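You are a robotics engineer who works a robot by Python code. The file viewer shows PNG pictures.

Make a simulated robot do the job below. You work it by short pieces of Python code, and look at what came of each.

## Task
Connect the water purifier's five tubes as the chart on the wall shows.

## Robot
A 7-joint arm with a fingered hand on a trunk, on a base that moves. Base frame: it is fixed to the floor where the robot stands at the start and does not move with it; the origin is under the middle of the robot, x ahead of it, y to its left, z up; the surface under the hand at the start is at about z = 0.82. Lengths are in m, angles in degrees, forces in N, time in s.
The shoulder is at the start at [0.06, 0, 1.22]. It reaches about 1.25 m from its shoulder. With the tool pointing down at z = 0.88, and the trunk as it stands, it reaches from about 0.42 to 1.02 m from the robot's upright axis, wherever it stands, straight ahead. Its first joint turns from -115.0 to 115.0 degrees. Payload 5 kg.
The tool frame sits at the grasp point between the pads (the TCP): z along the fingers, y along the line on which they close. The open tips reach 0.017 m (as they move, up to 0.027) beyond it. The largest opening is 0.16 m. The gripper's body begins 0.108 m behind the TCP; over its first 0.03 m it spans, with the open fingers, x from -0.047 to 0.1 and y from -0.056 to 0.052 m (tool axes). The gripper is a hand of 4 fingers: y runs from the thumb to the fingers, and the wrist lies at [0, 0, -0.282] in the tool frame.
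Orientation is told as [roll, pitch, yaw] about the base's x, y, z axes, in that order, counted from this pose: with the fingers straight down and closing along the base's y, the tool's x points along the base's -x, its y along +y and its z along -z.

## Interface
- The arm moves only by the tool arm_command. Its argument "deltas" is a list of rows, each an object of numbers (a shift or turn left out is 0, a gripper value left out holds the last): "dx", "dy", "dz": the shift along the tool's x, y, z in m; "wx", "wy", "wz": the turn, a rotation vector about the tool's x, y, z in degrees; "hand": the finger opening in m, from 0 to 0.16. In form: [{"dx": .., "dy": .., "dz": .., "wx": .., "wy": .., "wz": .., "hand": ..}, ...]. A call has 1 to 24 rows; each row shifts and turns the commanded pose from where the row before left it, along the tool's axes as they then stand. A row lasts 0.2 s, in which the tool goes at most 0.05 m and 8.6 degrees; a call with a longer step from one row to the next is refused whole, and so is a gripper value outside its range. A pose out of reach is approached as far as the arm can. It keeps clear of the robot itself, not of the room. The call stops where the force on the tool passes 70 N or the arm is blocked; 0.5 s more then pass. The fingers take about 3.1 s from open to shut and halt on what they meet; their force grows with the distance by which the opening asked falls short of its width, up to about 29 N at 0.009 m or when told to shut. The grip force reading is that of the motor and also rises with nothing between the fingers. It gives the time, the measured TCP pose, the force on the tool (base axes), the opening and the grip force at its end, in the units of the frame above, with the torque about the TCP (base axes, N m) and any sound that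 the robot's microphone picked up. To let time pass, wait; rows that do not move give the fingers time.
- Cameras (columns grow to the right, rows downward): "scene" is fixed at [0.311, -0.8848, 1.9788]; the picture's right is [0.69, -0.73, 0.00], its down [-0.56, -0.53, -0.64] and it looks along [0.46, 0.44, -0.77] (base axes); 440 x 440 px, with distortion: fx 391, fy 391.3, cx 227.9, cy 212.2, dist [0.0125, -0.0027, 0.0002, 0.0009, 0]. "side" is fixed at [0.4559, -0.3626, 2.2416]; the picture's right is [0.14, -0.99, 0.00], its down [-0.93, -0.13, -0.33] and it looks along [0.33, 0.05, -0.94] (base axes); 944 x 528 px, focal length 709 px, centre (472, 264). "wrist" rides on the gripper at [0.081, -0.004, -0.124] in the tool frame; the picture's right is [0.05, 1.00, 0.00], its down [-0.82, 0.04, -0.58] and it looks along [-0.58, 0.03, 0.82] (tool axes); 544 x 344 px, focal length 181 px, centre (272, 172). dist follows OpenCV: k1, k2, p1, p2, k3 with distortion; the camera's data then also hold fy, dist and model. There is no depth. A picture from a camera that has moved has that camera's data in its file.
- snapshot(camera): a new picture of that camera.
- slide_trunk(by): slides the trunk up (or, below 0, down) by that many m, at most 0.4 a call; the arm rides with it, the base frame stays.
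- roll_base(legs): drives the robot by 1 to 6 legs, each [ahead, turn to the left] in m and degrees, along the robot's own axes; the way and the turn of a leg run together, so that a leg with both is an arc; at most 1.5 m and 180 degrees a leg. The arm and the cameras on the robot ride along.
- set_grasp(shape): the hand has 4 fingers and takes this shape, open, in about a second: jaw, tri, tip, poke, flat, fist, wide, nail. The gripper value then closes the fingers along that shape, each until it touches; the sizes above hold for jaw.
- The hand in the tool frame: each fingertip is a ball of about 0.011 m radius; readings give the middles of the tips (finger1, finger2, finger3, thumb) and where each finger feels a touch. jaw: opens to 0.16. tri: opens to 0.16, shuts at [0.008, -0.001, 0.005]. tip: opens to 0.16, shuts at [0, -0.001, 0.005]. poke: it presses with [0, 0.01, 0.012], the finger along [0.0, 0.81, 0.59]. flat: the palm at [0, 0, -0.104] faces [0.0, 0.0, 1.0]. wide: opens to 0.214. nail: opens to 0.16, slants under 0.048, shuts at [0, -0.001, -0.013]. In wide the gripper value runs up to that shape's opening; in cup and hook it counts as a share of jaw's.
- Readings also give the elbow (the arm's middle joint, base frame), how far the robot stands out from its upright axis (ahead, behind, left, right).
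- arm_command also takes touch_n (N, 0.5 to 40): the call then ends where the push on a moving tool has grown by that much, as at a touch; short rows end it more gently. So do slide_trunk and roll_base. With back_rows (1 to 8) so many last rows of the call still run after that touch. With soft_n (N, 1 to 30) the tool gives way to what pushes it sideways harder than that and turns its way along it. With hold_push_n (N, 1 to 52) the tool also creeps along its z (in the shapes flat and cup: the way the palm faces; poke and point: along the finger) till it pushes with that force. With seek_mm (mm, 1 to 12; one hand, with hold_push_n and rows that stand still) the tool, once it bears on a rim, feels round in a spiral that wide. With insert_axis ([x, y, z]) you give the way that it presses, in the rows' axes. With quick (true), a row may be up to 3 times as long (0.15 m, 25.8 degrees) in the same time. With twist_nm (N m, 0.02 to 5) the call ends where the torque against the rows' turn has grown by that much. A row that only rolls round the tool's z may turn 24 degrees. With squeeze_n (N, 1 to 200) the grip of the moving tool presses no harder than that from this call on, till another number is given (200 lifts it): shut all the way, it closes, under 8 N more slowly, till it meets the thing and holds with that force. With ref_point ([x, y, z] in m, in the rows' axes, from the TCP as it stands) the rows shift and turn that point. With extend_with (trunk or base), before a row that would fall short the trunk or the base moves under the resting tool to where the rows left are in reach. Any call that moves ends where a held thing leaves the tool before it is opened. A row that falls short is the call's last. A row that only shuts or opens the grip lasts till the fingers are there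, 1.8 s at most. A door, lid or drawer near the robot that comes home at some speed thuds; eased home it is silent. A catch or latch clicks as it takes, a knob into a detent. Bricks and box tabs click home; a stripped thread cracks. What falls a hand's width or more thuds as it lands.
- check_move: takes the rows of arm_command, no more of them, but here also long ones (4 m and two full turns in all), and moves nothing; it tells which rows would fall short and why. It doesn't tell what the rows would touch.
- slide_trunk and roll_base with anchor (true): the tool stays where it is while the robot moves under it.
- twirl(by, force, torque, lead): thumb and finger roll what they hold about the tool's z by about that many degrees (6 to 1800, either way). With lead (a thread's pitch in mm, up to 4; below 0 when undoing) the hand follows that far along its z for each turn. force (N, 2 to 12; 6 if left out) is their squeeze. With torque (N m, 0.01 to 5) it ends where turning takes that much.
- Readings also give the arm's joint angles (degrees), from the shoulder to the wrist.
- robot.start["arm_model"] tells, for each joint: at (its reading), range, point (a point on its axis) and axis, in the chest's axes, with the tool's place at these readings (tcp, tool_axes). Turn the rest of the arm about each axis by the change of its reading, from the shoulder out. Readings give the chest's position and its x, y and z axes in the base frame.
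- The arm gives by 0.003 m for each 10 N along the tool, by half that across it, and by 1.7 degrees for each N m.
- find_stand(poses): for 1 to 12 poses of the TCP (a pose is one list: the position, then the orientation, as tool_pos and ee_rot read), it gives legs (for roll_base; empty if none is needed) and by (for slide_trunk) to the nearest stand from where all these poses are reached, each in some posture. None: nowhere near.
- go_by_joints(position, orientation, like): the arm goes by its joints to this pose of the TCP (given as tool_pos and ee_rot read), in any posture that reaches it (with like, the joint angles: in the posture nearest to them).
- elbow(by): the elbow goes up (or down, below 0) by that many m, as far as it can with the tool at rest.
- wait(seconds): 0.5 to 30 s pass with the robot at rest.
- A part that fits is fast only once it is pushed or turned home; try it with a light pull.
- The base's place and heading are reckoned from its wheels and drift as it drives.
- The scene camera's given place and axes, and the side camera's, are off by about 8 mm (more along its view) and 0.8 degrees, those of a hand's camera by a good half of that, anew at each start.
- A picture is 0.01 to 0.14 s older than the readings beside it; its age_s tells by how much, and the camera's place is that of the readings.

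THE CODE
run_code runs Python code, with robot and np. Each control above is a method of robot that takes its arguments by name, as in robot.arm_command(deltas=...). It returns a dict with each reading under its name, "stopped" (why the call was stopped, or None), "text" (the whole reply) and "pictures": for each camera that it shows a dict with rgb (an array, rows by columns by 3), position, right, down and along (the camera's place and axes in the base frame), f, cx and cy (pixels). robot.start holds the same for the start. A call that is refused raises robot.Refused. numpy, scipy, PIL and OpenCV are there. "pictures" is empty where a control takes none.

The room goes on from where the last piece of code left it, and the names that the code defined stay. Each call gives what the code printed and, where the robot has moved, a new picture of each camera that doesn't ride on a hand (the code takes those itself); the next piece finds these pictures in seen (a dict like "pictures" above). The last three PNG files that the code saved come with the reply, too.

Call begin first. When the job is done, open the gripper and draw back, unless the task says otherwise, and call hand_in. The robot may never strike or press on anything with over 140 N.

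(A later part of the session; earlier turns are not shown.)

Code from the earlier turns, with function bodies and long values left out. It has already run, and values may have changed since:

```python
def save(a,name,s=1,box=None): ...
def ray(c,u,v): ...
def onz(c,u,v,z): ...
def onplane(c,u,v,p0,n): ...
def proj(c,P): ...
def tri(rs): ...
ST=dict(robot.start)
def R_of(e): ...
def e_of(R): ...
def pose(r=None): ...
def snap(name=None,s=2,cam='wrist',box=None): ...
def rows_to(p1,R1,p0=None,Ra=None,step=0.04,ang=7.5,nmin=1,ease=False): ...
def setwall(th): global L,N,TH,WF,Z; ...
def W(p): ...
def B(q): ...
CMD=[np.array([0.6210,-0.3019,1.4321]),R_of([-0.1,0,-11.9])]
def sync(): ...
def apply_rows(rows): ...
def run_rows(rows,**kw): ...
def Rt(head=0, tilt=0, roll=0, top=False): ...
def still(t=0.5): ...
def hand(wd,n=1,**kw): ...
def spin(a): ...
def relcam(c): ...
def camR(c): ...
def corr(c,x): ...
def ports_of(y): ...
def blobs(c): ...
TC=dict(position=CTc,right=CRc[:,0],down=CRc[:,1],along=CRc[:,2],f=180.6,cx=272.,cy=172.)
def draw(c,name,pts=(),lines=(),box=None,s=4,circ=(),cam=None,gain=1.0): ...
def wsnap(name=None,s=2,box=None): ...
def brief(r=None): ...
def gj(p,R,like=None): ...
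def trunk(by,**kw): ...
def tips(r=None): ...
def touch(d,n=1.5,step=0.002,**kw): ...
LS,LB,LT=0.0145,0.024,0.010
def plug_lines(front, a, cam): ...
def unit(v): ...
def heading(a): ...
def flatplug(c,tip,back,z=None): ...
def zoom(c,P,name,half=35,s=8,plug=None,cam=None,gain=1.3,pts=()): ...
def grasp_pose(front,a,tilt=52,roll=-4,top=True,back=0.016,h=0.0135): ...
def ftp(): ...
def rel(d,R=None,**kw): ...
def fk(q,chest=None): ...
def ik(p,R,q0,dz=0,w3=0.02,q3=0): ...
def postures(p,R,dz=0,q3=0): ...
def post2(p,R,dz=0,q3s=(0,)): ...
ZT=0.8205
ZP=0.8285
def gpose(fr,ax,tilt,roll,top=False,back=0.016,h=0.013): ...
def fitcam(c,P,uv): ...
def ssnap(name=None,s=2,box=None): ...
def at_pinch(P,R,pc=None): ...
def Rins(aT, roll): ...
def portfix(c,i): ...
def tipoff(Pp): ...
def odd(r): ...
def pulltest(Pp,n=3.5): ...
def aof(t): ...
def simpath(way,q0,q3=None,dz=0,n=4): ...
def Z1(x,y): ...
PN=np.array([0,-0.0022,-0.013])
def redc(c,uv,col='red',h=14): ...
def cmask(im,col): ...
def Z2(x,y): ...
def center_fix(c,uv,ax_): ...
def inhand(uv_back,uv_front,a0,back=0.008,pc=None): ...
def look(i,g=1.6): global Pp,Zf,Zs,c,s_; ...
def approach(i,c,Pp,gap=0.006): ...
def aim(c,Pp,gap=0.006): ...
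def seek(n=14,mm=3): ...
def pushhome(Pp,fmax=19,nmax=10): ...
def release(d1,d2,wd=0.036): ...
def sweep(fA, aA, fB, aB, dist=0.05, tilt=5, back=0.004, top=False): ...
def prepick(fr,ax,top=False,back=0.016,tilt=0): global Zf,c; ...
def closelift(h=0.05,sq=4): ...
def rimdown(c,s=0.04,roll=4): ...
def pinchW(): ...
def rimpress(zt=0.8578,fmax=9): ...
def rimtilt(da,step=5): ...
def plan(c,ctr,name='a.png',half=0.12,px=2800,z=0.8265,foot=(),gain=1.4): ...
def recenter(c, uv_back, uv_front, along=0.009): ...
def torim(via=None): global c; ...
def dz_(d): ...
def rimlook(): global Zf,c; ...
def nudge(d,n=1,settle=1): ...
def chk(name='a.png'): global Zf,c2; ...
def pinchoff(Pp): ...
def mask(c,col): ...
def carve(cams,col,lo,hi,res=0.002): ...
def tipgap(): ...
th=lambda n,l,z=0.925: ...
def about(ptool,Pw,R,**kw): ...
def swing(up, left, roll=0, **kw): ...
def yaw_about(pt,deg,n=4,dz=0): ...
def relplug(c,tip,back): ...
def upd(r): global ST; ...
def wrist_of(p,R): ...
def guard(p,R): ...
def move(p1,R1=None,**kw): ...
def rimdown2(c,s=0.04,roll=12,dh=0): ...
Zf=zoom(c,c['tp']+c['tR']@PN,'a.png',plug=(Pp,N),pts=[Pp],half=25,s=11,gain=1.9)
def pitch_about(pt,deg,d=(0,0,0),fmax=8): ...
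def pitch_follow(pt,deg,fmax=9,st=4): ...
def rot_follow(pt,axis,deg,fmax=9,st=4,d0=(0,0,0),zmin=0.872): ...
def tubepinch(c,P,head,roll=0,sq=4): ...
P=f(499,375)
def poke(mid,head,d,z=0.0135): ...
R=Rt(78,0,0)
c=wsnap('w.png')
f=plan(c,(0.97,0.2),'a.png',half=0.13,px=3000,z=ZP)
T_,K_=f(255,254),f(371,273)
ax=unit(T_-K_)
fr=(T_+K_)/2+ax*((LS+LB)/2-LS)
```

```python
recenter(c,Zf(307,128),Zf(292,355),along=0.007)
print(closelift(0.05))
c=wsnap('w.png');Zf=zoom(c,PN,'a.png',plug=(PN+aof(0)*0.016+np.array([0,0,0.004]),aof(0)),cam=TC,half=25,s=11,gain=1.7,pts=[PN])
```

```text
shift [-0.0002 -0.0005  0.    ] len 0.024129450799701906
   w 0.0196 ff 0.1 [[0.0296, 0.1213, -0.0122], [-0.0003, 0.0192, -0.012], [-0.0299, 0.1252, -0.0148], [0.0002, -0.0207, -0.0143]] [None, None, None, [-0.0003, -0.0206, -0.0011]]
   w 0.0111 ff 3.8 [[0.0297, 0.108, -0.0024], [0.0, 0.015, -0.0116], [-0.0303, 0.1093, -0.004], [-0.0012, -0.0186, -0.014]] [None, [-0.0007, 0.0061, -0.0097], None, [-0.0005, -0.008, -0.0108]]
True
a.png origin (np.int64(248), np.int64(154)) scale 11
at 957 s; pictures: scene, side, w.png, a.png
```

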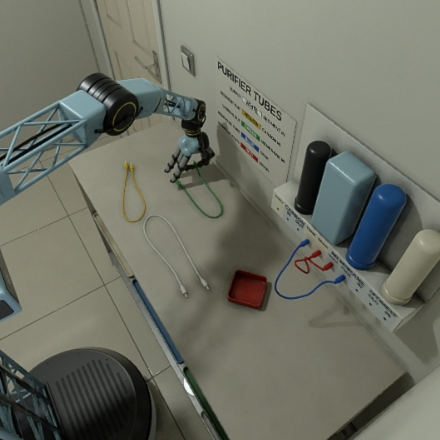

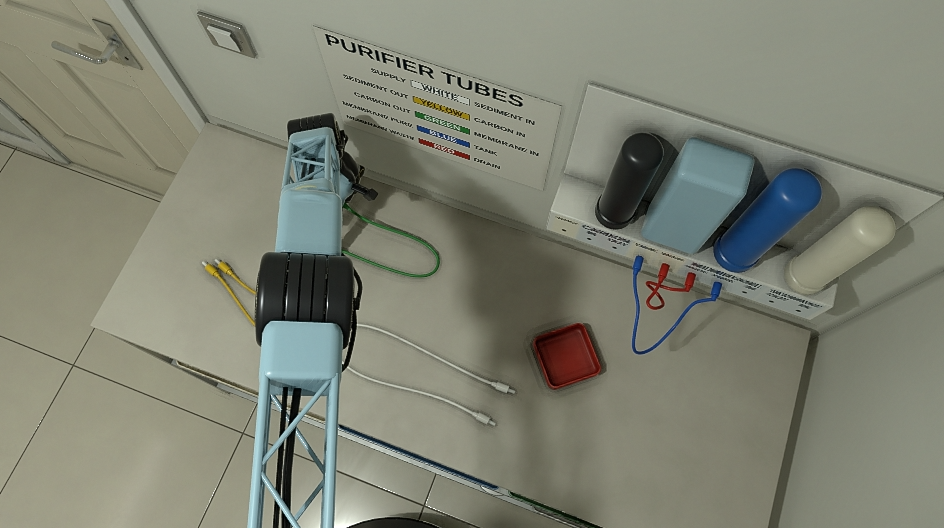

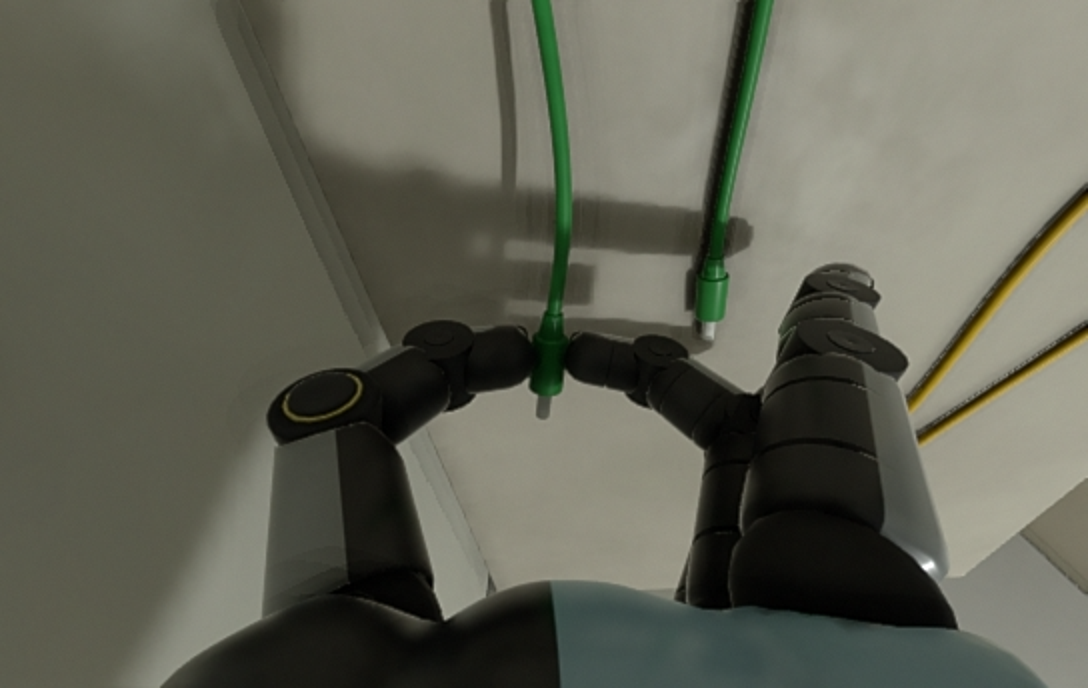

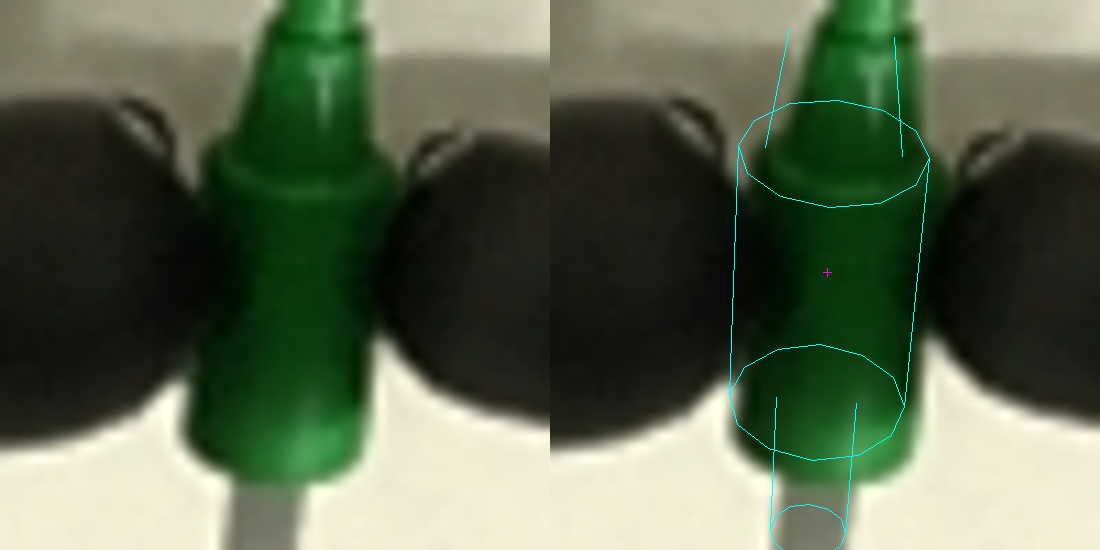

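```python
R=Rt(65,0,4);move(at_pinch(B((0.97,0.08,ZT+0.15)),R),R,step=0.02,quiet=True)
R=Rt(45,0,8);move(at_pinch(B((0.91,-0.12,ZT+0.13)),R),R,step=0.02);ftp()
c=wsnap('w.png')
```

```text
!! heard: thud
STOPPED: stopped in row 1: the held thing left the tool; the commanded pose is now the measured one
t 959.4 W [0.9816 0.124  0.9285] F [ 0.4 -0.6  0.6] T [-0.03 -0.02  0.  ] w 0.0 ff 3.8 q [-14.1, 74.2, 12.5, 65.3, -15.1, 43.9, -131.6] elb [ 0.69 -0.04  1.52] stop stopped in row 1: the held thing left the tool; the commanded pose is now the measured one
   err [ 0.0144  0.0427 -0.0292] 5.50
t 963.9 W [ 0.9059 -0.1186  0.9395] F [ 0.8 -0.2 -0.5] T [0.01 0.04 0.02] w 0.0 ff 4.0 q [5.5, 65.4, 10.9, 88.6, -7.8, 32.1, -128.6] elb [ 0.69 -0.21  1.6 ] stop None
   err [-0.0013 -0.0014  0.0016] 0.29
   w 0.0 ff 4.0 [[0.0294, 0.1138, -0.0052], [0.0001, 0.0073, -0.0122], [-0.0305, 0.1052, -0.0004], [0.0002, -0.012, -0.014]] None
at 964 s; pictures: scene, side, w.png
```

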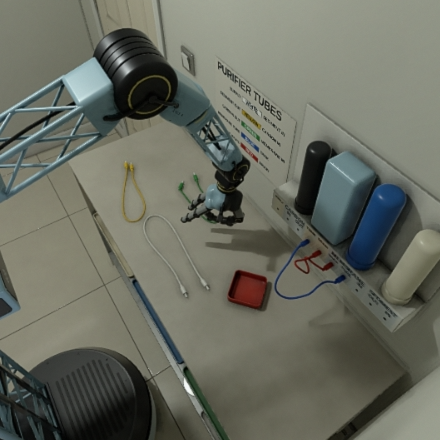

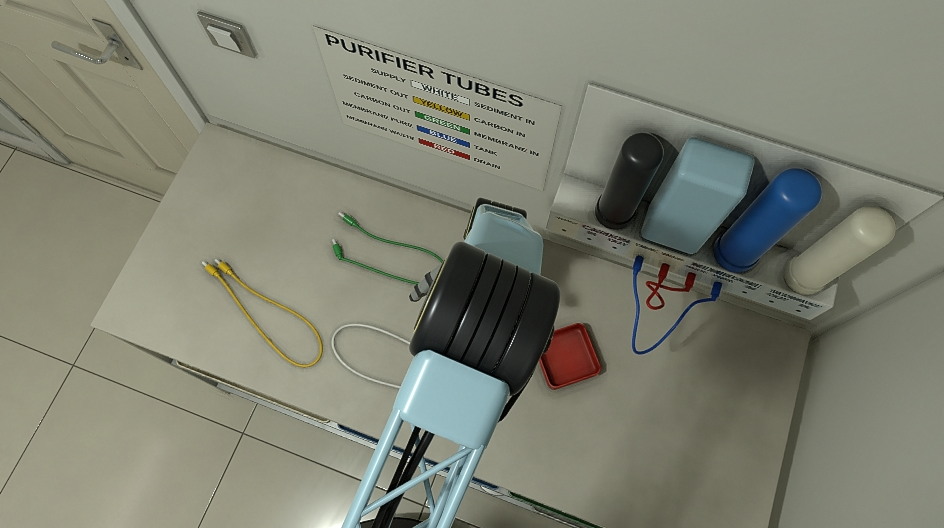

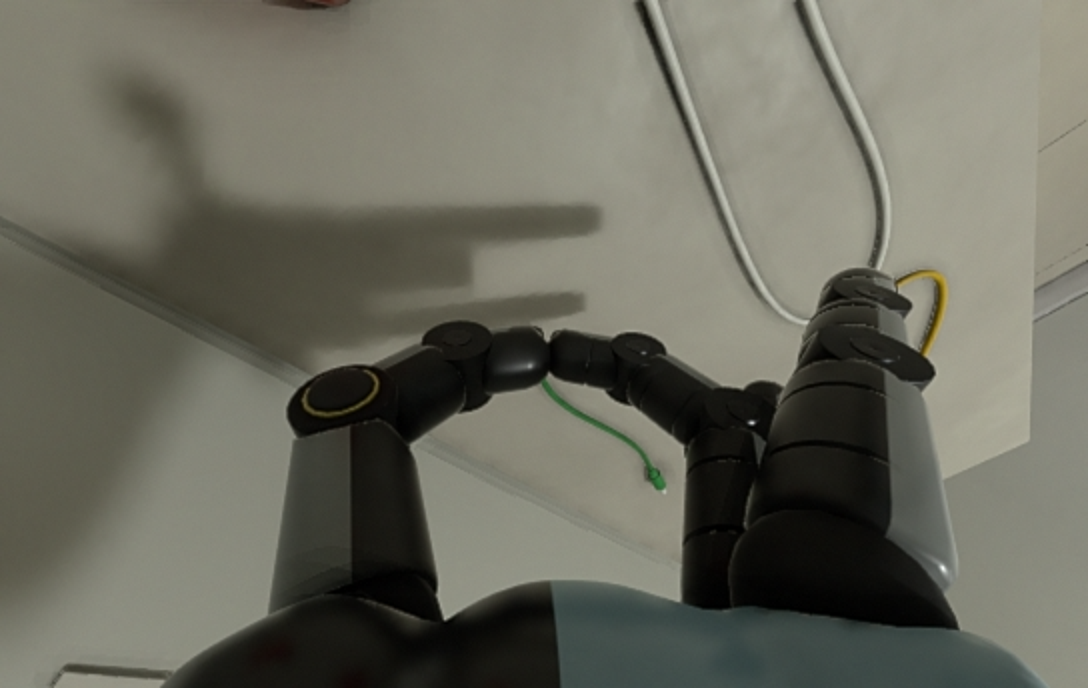

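```python
s=ssnap()
Pw=onz(s,333.0,343,ZT+0.003);print(W(Pw))
hand(0.02,0)
R=Rt(15,0,0);move(at_pinch(Pw+Z*0.055,R),R,settle=3)
c=wsnap('w.png');f=plan(c,W(Pw)[:2]+[0,0.04],'a.png',half=0.13,px=3000,z=ZT+0.003)
```

```text
[0.734  0.123  0.8235]
t 967.9 W [0.732  0.125  0.8656] F [ 0.9  0.7 -0.2] T [0.   0.   0.01] w 0.0207 ff 0.1 q [-31.3, 66.7, -1.6, 104.2, 9.0, 9.2, -83.4] elb [0.63 0.07 1.59] stop None
   err [-0.0014 -0.0001  0.0001] 0.10
at 968 s; pictures: scene, side, w.png, a.png
```

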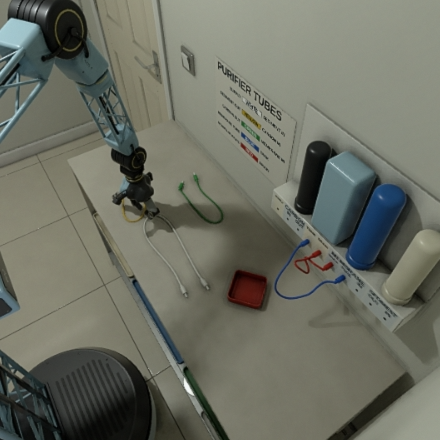

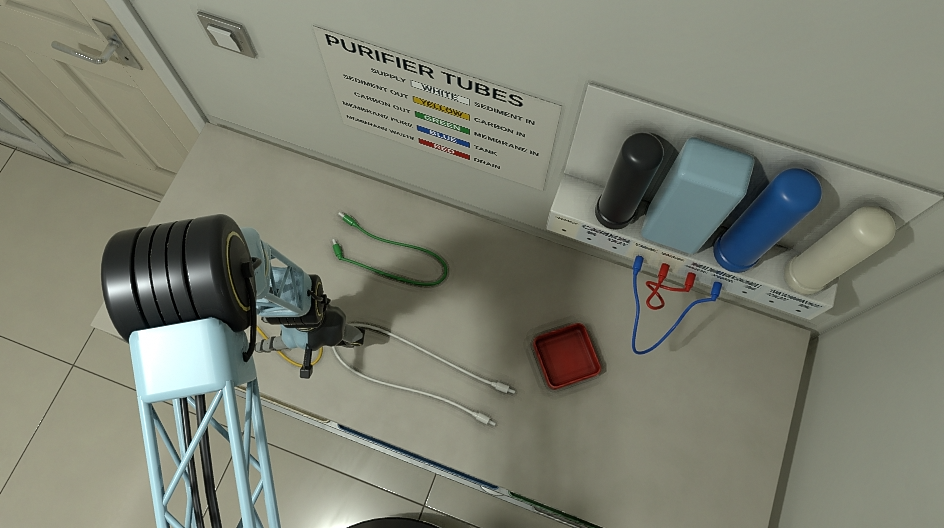

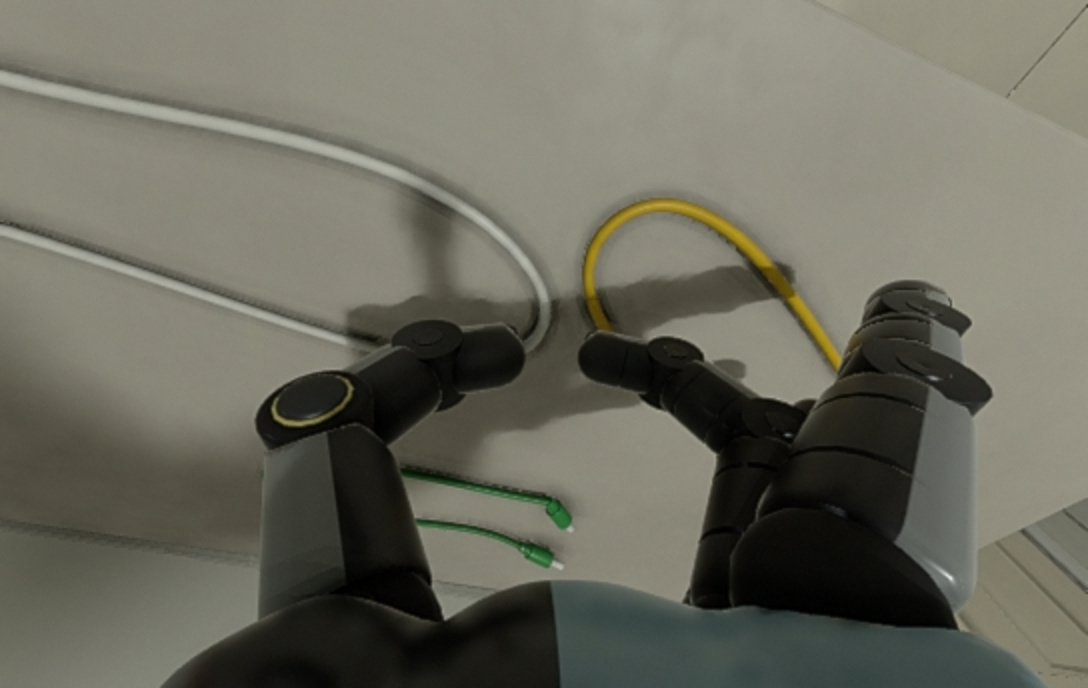

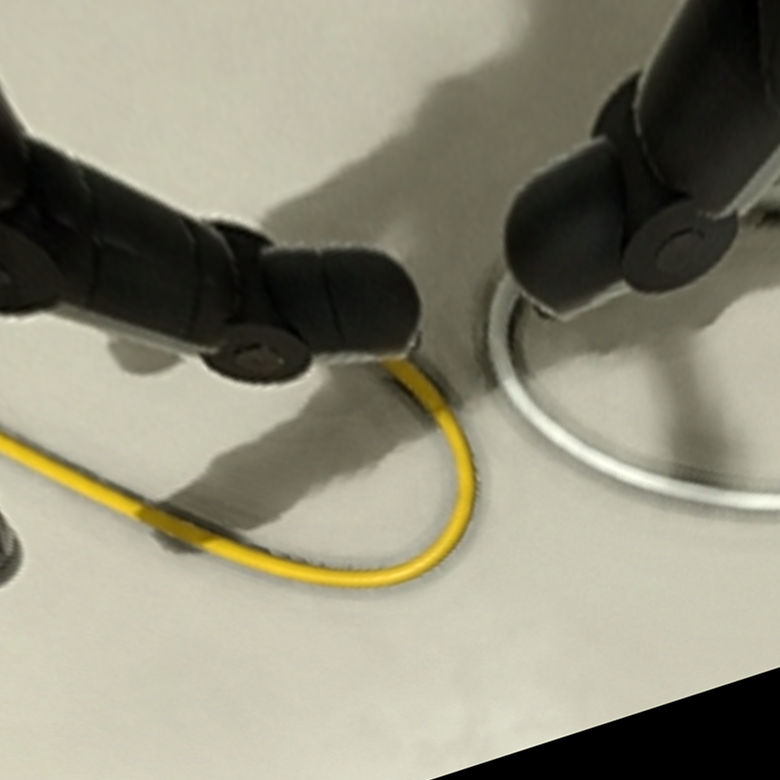

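```python
R=Rt(-45,0,0);move(at_pinch(B((0.772,0.11,ZT+0.055)),R),R,settle=3)
c=wsnap('w.png');f=plan(c,(0.78,0.13),'a.png',half=0.13,px=3000,z=ZT+0.003)
```

```text
t 970.6 W [0.7724 0.112  0.8621] F [ 0.5 -0.5  0.2] T [ 0.01 -0.01  0.  ] w 0.0207 ff 0.0 q [-35.1, 68.6, -10.0, 99.4, 37.2, 15.5, -49.8] elb [0.61 0.1  1.58] stop None
   err [-0.0012  0.0004 -0.0004] 0.08
at 971 s; pictures: scene, side, w.png, a.png
```

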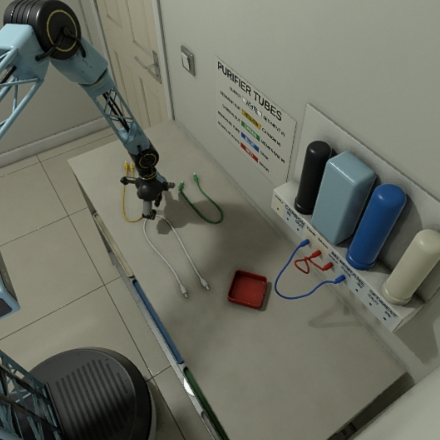

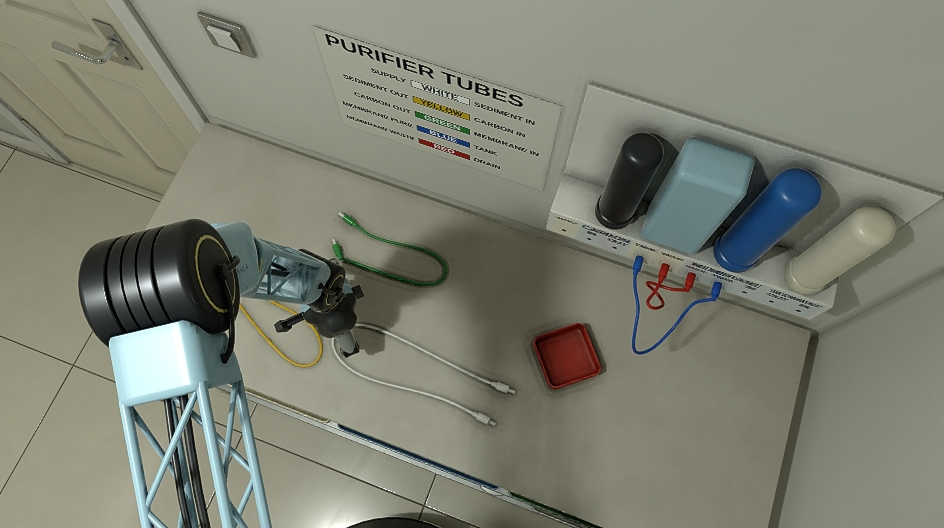

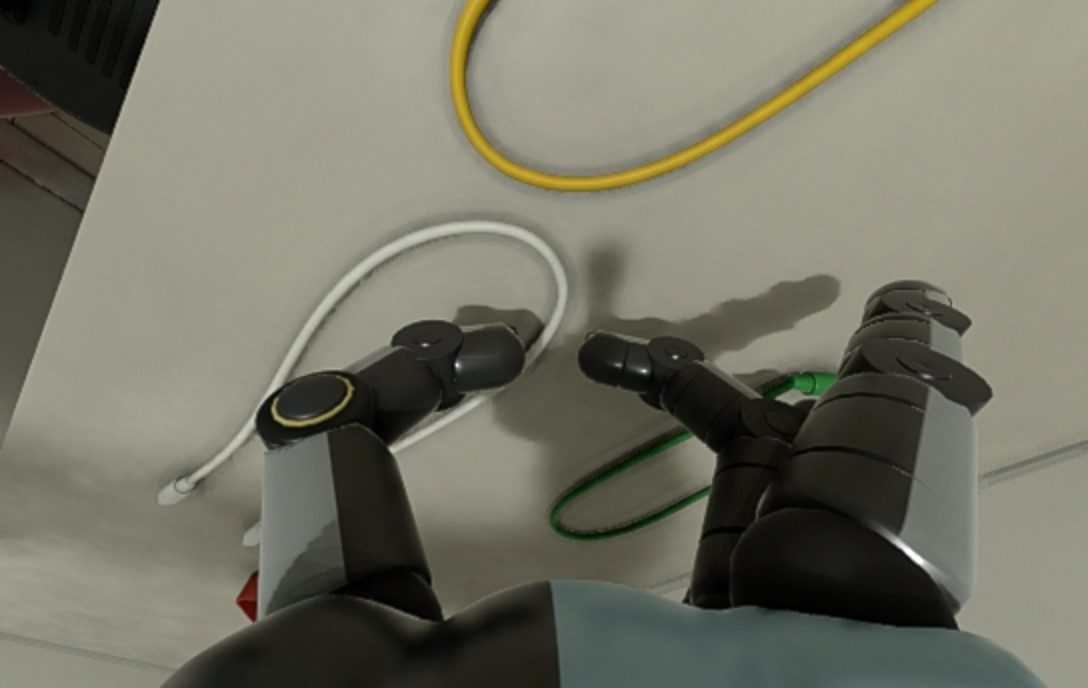

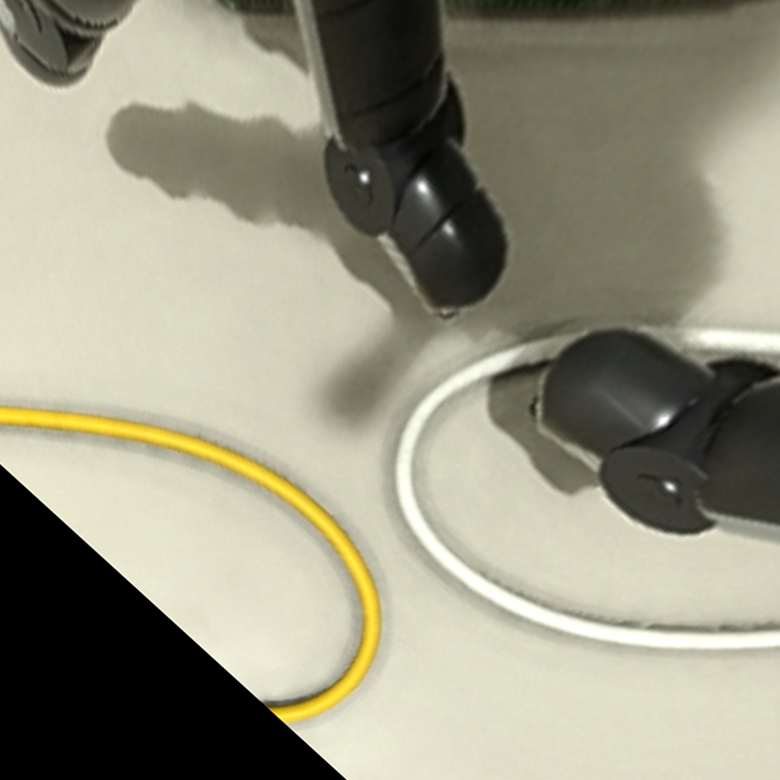

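```python
P=f(435,398);print(W(P))
tubepinch(c,P,-45)
for (n_,l_,h_) in [(0.86,0.14,-50),(0.885,0.26,-50),(0.915,0.39,-45)]:
    R=Rt(h_,0,0);r=move(at_pinch(B((n_,l_,ZT+0.04)),R),R,step=0.015,quiet=True);print(tipgap(),ST['joint angles'])
    if r['stopped']: break
c=wsnap('w.png')
dz_(-0.01);dz_(-0.01);hand(0.02,1);rel((0,0,0.06),quiet=True)
R=Rt(-15,0,0);move(at_pinch(B((0.965,-0.04,ZT+0.06)),R),R,settle=3)
c=wsnap('w.png');f=plan(c,(0.96,0.0),'a.png',half=0.13,px=3000,z=ZT+0.003)
```

```text
[0.7773 0.115  0.8285]
True [0.8335 0.8295 0.8313 0.8322] [None, [0.0006, 0.0189, -0.0026], None, None]
gap 32.4
gap 18.4 [0.6 0.  0.9]
18.4 [-37.2, 75.5, -16.4, 82.5, 36.4, 27.8, -40.6]
18.4 [-44.6, 81.7, -21.3, 65.7, 35.1, 38.9, -27.8]
18.4 [-46.1, 96.3, -27.5, 30.5, 33.1, 57.0, -15.2]
t 992.7 W [ 0.9663 -0.042   0.869 ] F [-0.5  0.5  0.1] T [-0.   -0.03 -0.02] w 0.0201 ff 0.0 q [-18.7, 76.0, -13.8, 75.5, 26.2, 31.4, -82.6] elb [ 0.69 -0.02  1.52] stop None
   err [ 0.0007 -0.0041  0.0015] 0.30
at 993 s; pictures: scene, side, w.png, a.png
```

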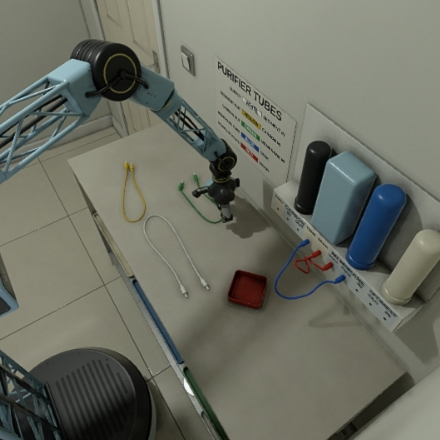

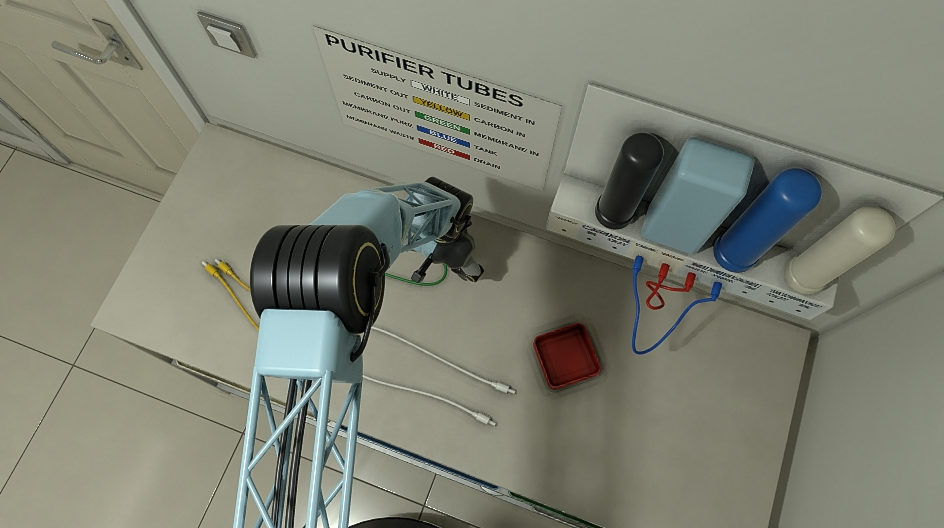

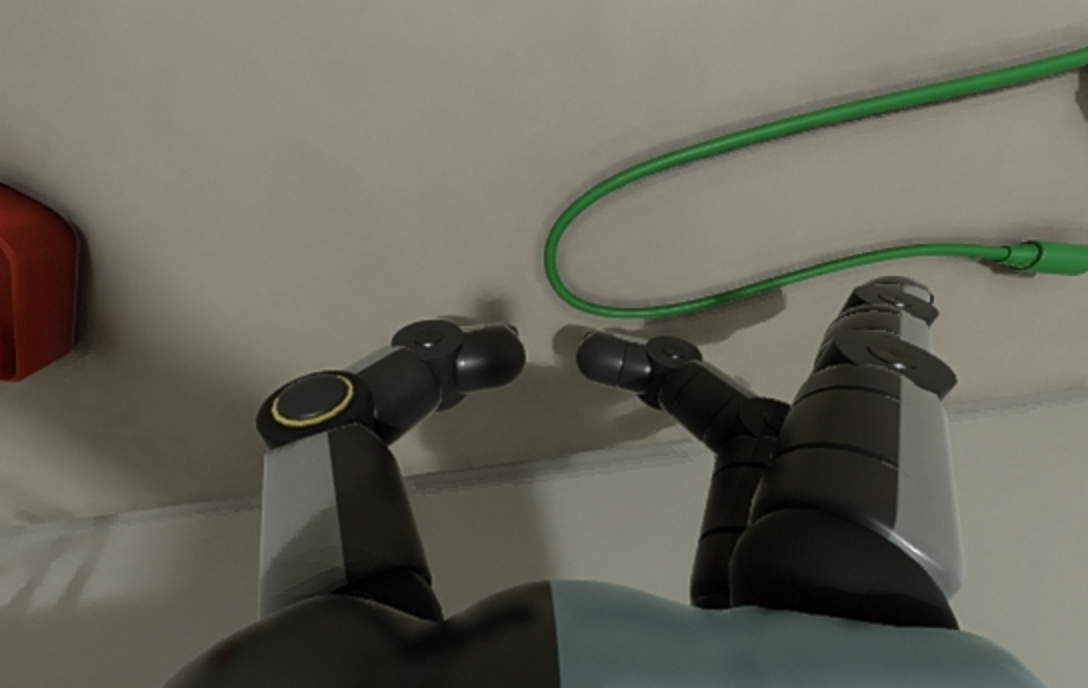

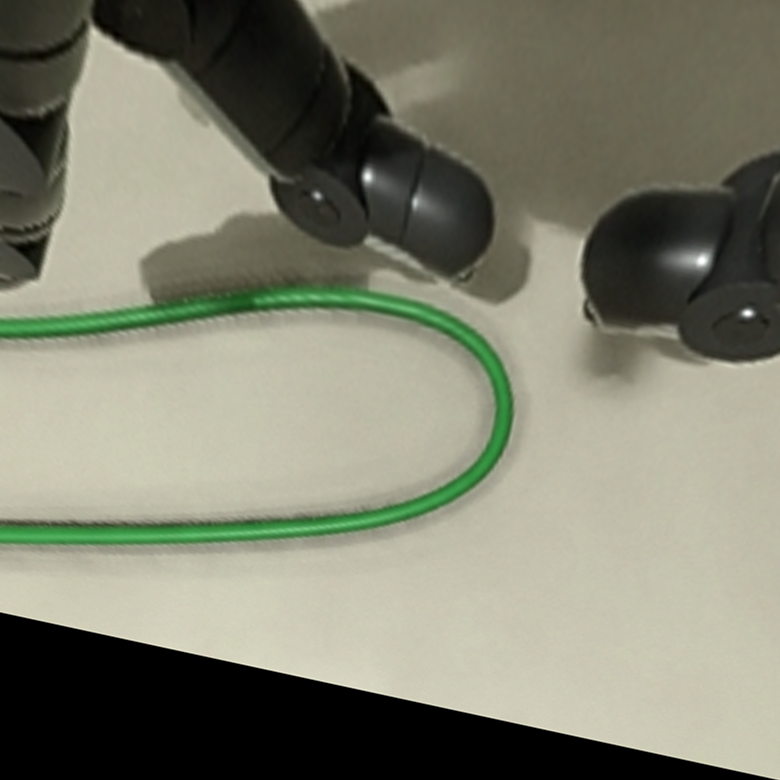

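```python
Pgreen=f(504,405);cg=c
def closewait(sq=4,maxn=6):
    run_rows([{'hand':0.0}],squeeze_n=sq);g=[tipgap()]
    for k in range(maxn):
        if ST['finger_force']>0.8*sq and k>0: break
        run_rows([{}]*2);g.append(tipgap())
    print('closing',g,'ff',ST['finger_force'],W(ST['wrist_force']).round(1))
def tubepinch(c,P,head,roll=0,sq=4):
    R=Rt(head,0,roll);off=CMD[0]-c['tp'];g=np.array([P[0],P[1],ZT+0.026])
    move(at_pinch(g,R)+off,R,quiet=True,step=0.02)
    r=touch(-Z*0.022,1.8,step=0.0015);print(r['stopped'] is not None,tips()[:,2],r.get('touch'))
    closewait(sq)
    for k in range(2): dz_(0.008)
    run_rows([{}]);print('gap',tipgap(),W(ST['wrist_force']).round(1));return tipgap()>20.5
def closelift(h=0.05,sq=4):
    closewait(sq);ftp()
    r=run_rows([dict(zip(('dx','dy','dz'),map(float,CMD[1].T@Z*0.01)))]*int(round(h/0.01))+[{}]);ftp();sync()
    return ST['gripper_width']>0.005
R=Rt(-45,0,0);move(at_pinch(B((0.777,0.115,ZT+0.055)),R),R,settle=3)
c=wsnap('w.png');f=plan(c,(0.78,0.13),'a.png',half=0.13,px=3000,z=ZT+0.003)
ok=tubepinch(c,B((0.7773,0.115,ZP)),-45);print(ok)
c=wsnap('w.png')
```

```text
t 995.3 W [0.7795 0.1167 0.8616] F [ 0.  -0.2 -0.6] T [-0.03 -0.05  0.  ] w 0.0201 ff 0.1 q [-37.1, 69.8, -12.2, 98.0, 43.3, 16.9, -54.5] elb [0.61 0.11 1.57] stop None
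   err [ 0.001   0.0002 -0.0009] 0.25
True [0.834  0.8302 0.8333 0.8313] [None, None, None, [0.0007, -0.0234, -0.0022]]
closing [29.6, 22.7] ff 4.5 [-0.1 -0.8  3.5]
gap 22.7 [ 0.1  0.5 -0.2]
True
at 1003 s; pictures: scene, side, a.png, w.png
```

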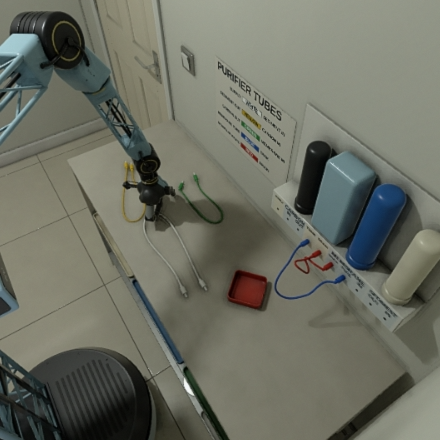

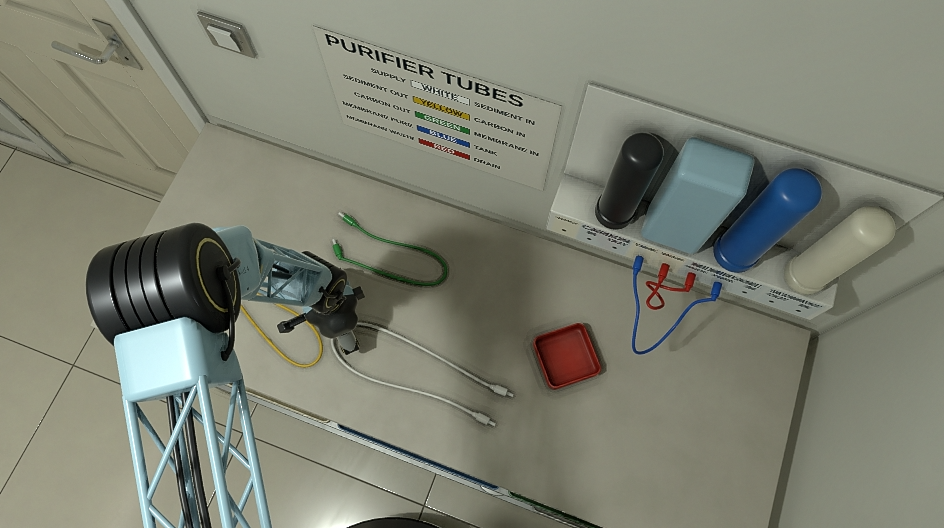

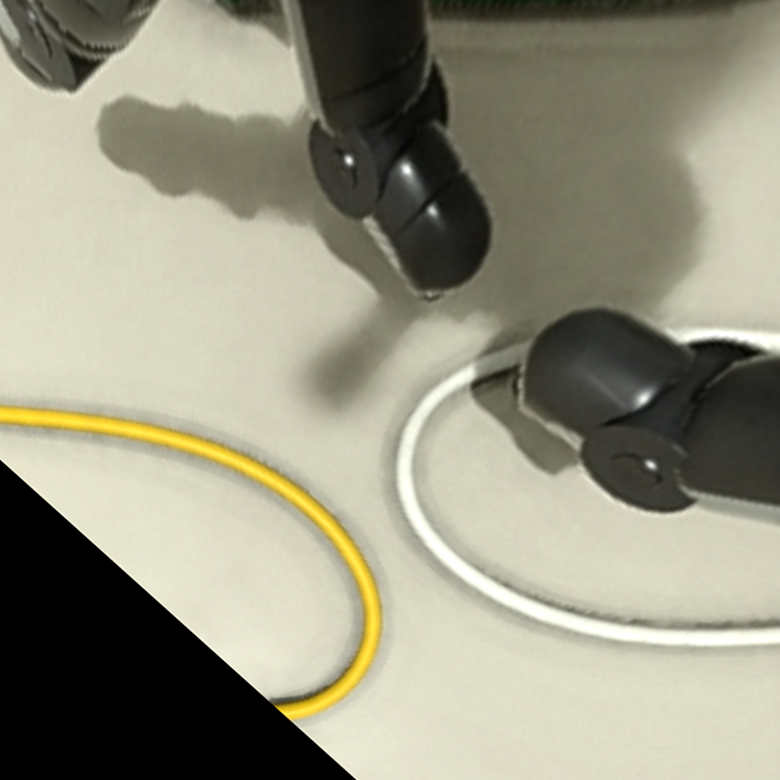

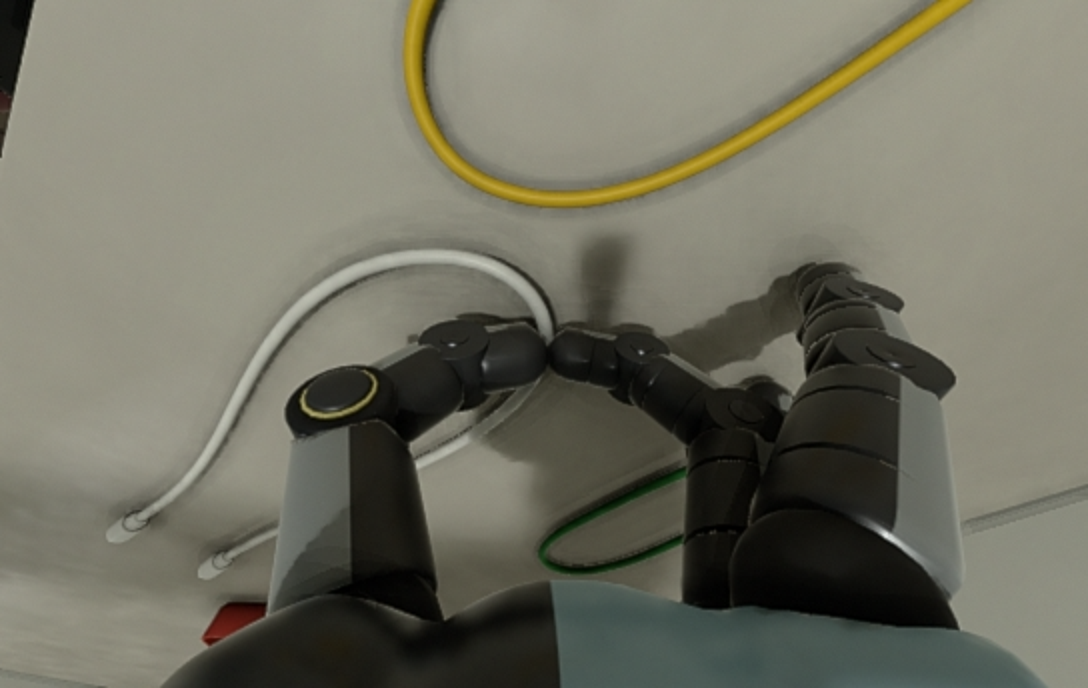

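```python
def drag(pts,z=0.04,step=0.015):
    for (n_,l_,h_) in pts:
        R=Rt(h_,0,0);r=move(at_pinch(B((n_,l_,ZT+z)),R),R,step=step,quiet=True);print(tipgap(),ST['joint angles'])
        if r['stopped'] or tipgap()<20: return False
    return True
def laydown():
    r=touch(-Z*(pinchW()[2]-ZT-0.017),2.5,step=0.004);hand(0.02,1);rel((0,0,0.06),quiet=True)
print(drag([(0.865,0.14,-50),(0.885,0.26,-50),(0.905,0.39,-45)]))
laydown()
R=Rt(-10,0,0);move(at_pinch(B((0.955,-0.038,ZT+0.06)),R),R,settle=3)
c=wsnap('w.png');f=plan(c,(0.96,0.0),'a.png',half=0.13,px=3000,z=ZT+0.003)
```

```text
22.7 [-39.3, 76.8, -19.8, 81.2, 41.5, 29.5, -43.0]
22.7 [-46.2, 82.9, -24.3, 65.0, 39.1, 40.0, -28.9]
22.7 [-47.6, 96.1, -29.4, 32.9, 35.6, 55.9, -15.9]
True
t 1018.2 W [ 0.9555 -0.0348  0.8674] F [-0.3  0.4 -0.3] T [ 0.02  0.01 -0.03] w 0.0189 ff 0.0 q [-20.1, 75.4, -14.8, 76.8, 27.4, 32.1, -87.9] elb [ 0.69 -0.01  1.52] stop None
   err [ 0.0001  0.001  -0.0001] 0.86
at 1018 s; pictures: scene, side, w.png, a.png
```

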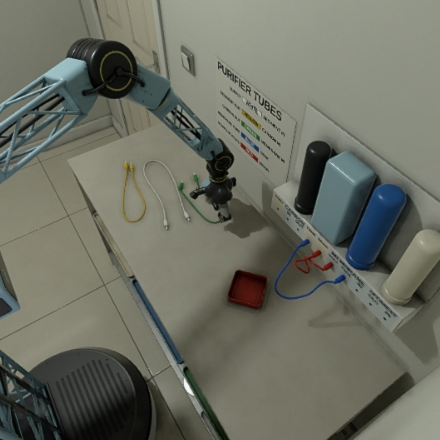

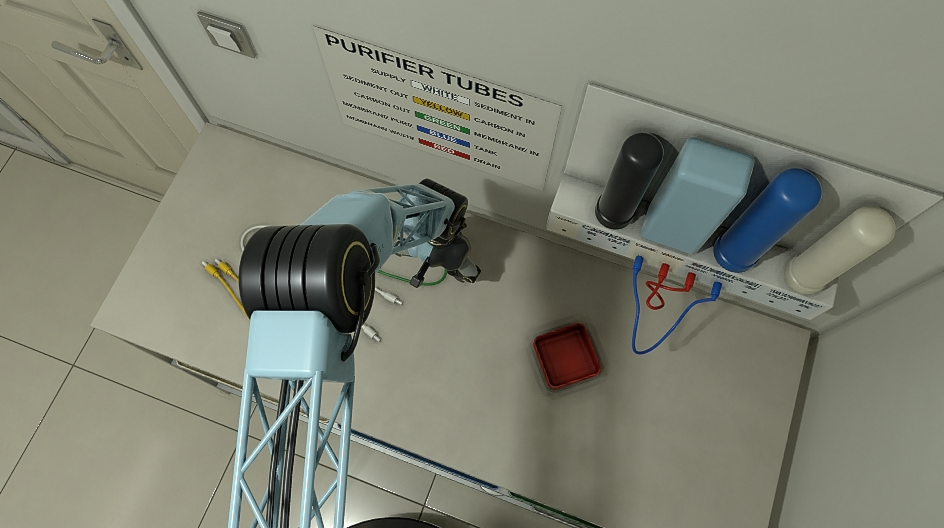

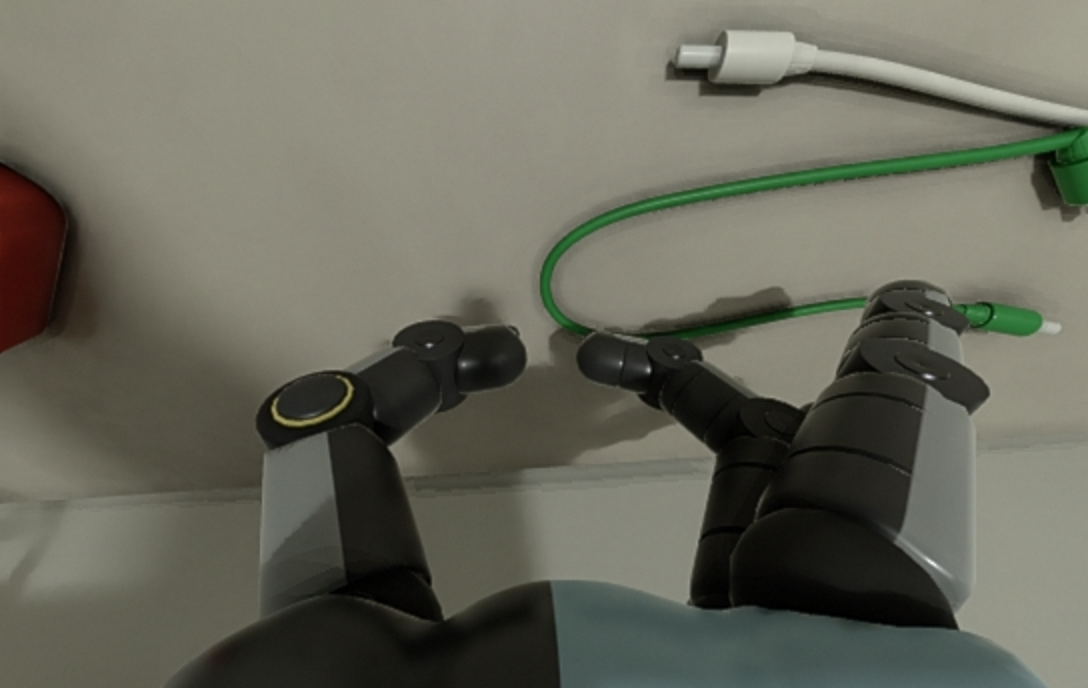

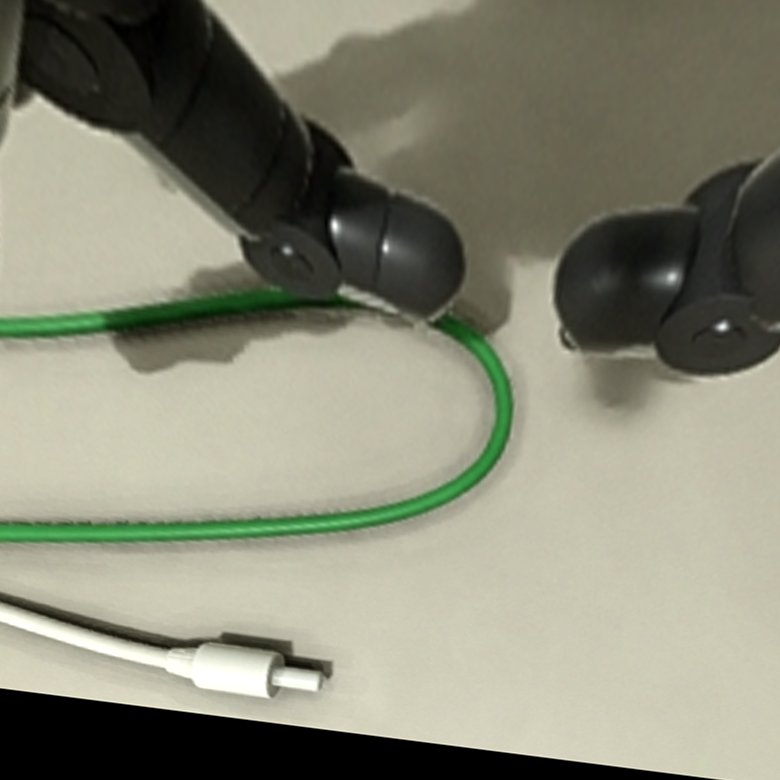

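```python
ok=tubepinch(c,f(503,405),-8);print(ok)
if ok:
    print(drag([(0.93,-0.13,-15),(0.85,-0.20,-35),(0.74,-0.30,-48),(0.66,-0.375,-50)],z=0.035))
s=ssnap();f=plan(s,(0.8,-0.22),'a.png',half=0.25,px=1800,gain=1.3);c=wsnap('w.png')
```

```text
True [0.8331 0.8303 0.8329 0.8322] [None, [0.0003, 0.0206, -0.0022], None, [-0.0002, -0.0233, -0.0019]]
closing [30.6, 22.1] ff 4.2 [-0.7  0.3  2.9]
gap 22.1 [0.8 0.7 0.4]
True
22.1 [-11.8, 74.9, -12.2, 82.6, 28.1, 25.6, -92.7]
22.1 [-5.4, 70.9, -9.8, 96.1, 34.5, 16.3, -86.6]
22.1 [11.9, 67.9, -1.9, 110.0, 34.2, 2.5, -89.3]
22.1 [26.4, 67.3, 1.9, 116.7, 27.0, -4.8, -92.9]
True
at 1036 s; pictures: scene, side, a.png, w.png
```

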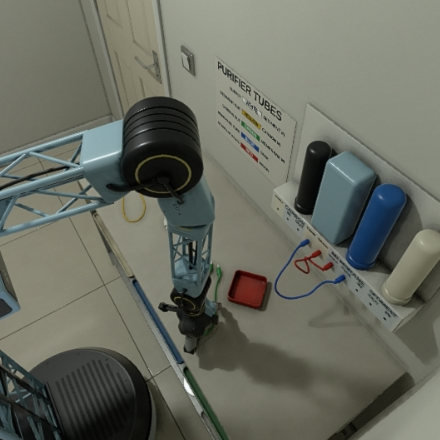

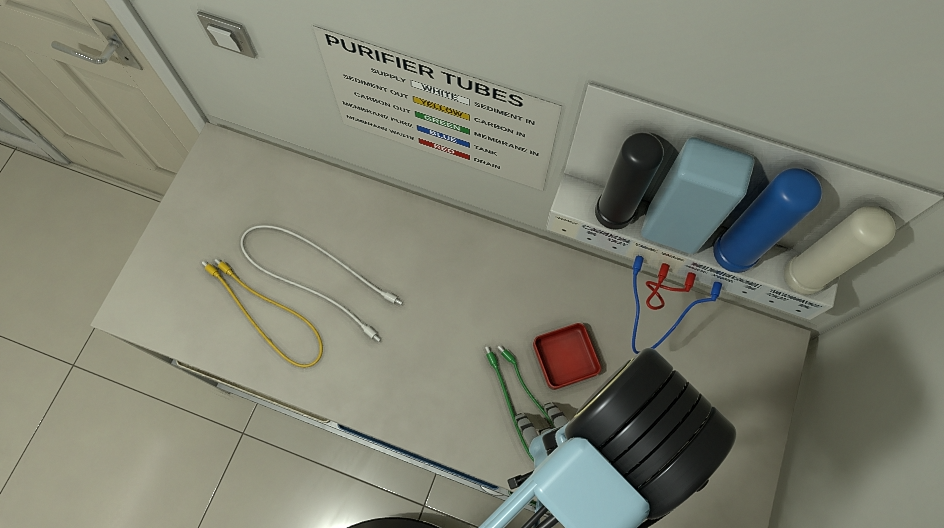

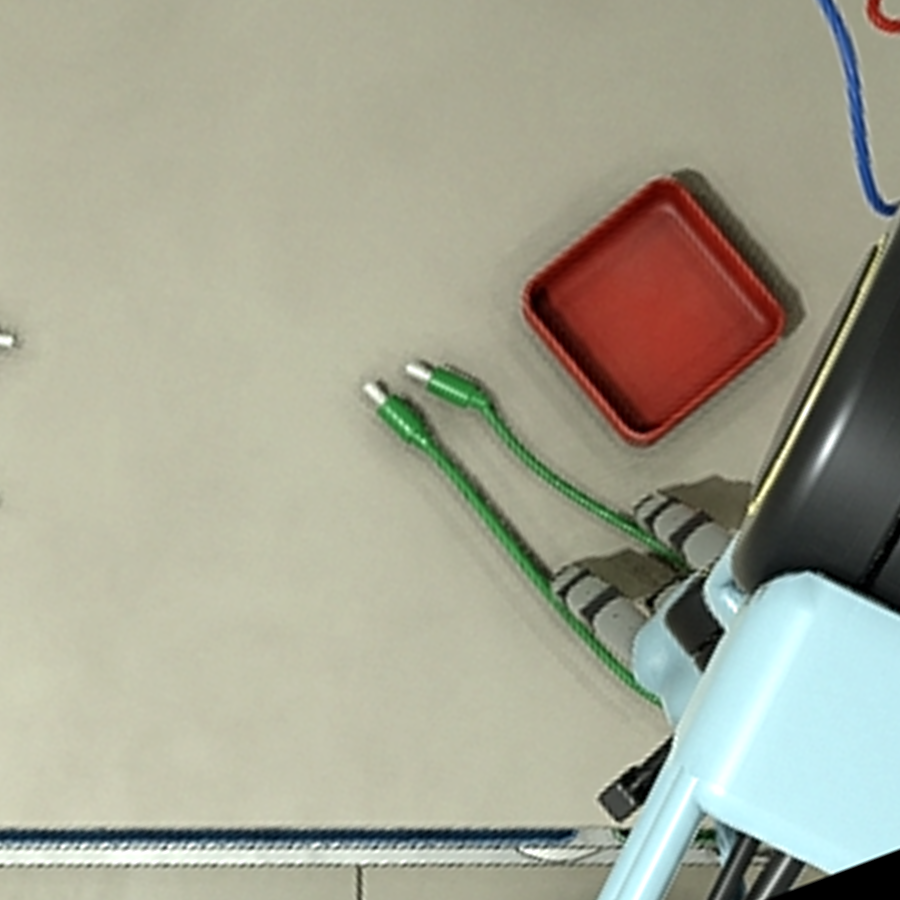

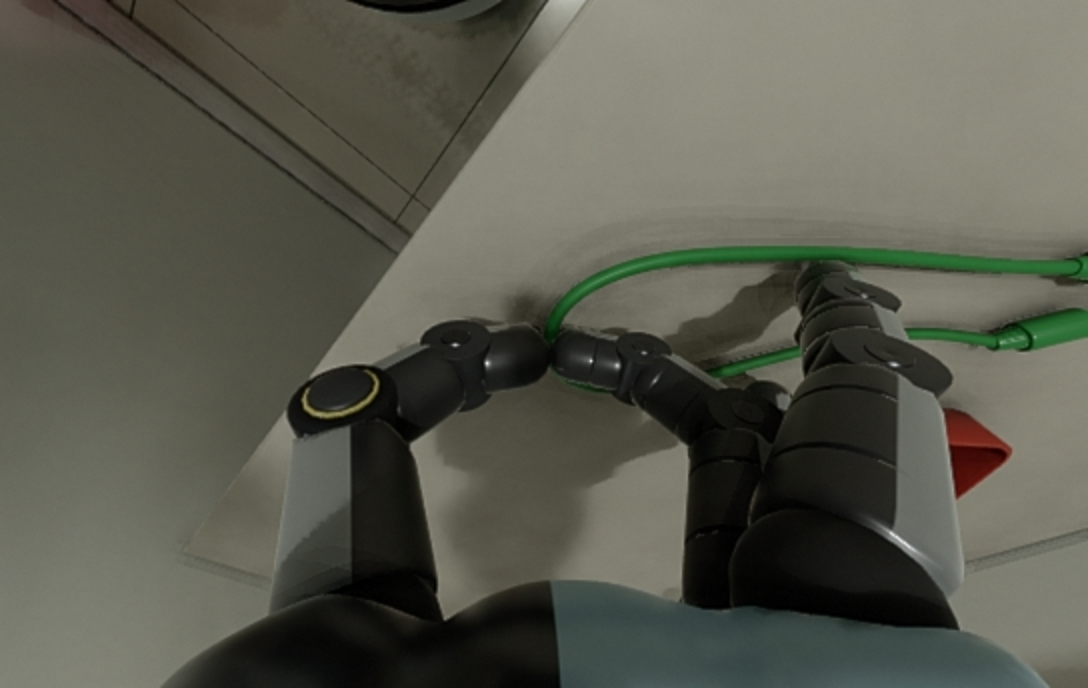

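```python
laydown()
R=Rt(40,0,0);move(at_pinch(B((0.83,-0.21,ZT+0.09)),R),R,settle=3)
c=wsnap('w.png');f=plan(c,(0.79,-0.25),'a.png',half=0.13,px=3000,z=ZT+0.004)
```

```text
t 1043.8 W [ 0.8287 -0.2085  0.8978] F [0.8 0.2 0. ] T [-0.    0.01  0.  ] w 0.0209 ff 0.1 q [3.5, 64.2, 0.2, 102.9, -0.4, 13.2, -133.4] elb [ 0.68 -0.2   1.62] stop None
   err [ 0.0001 -0.0001  0.0003] 0.42
at 1044 s; pictures: scene, side, w.png, a.png
```

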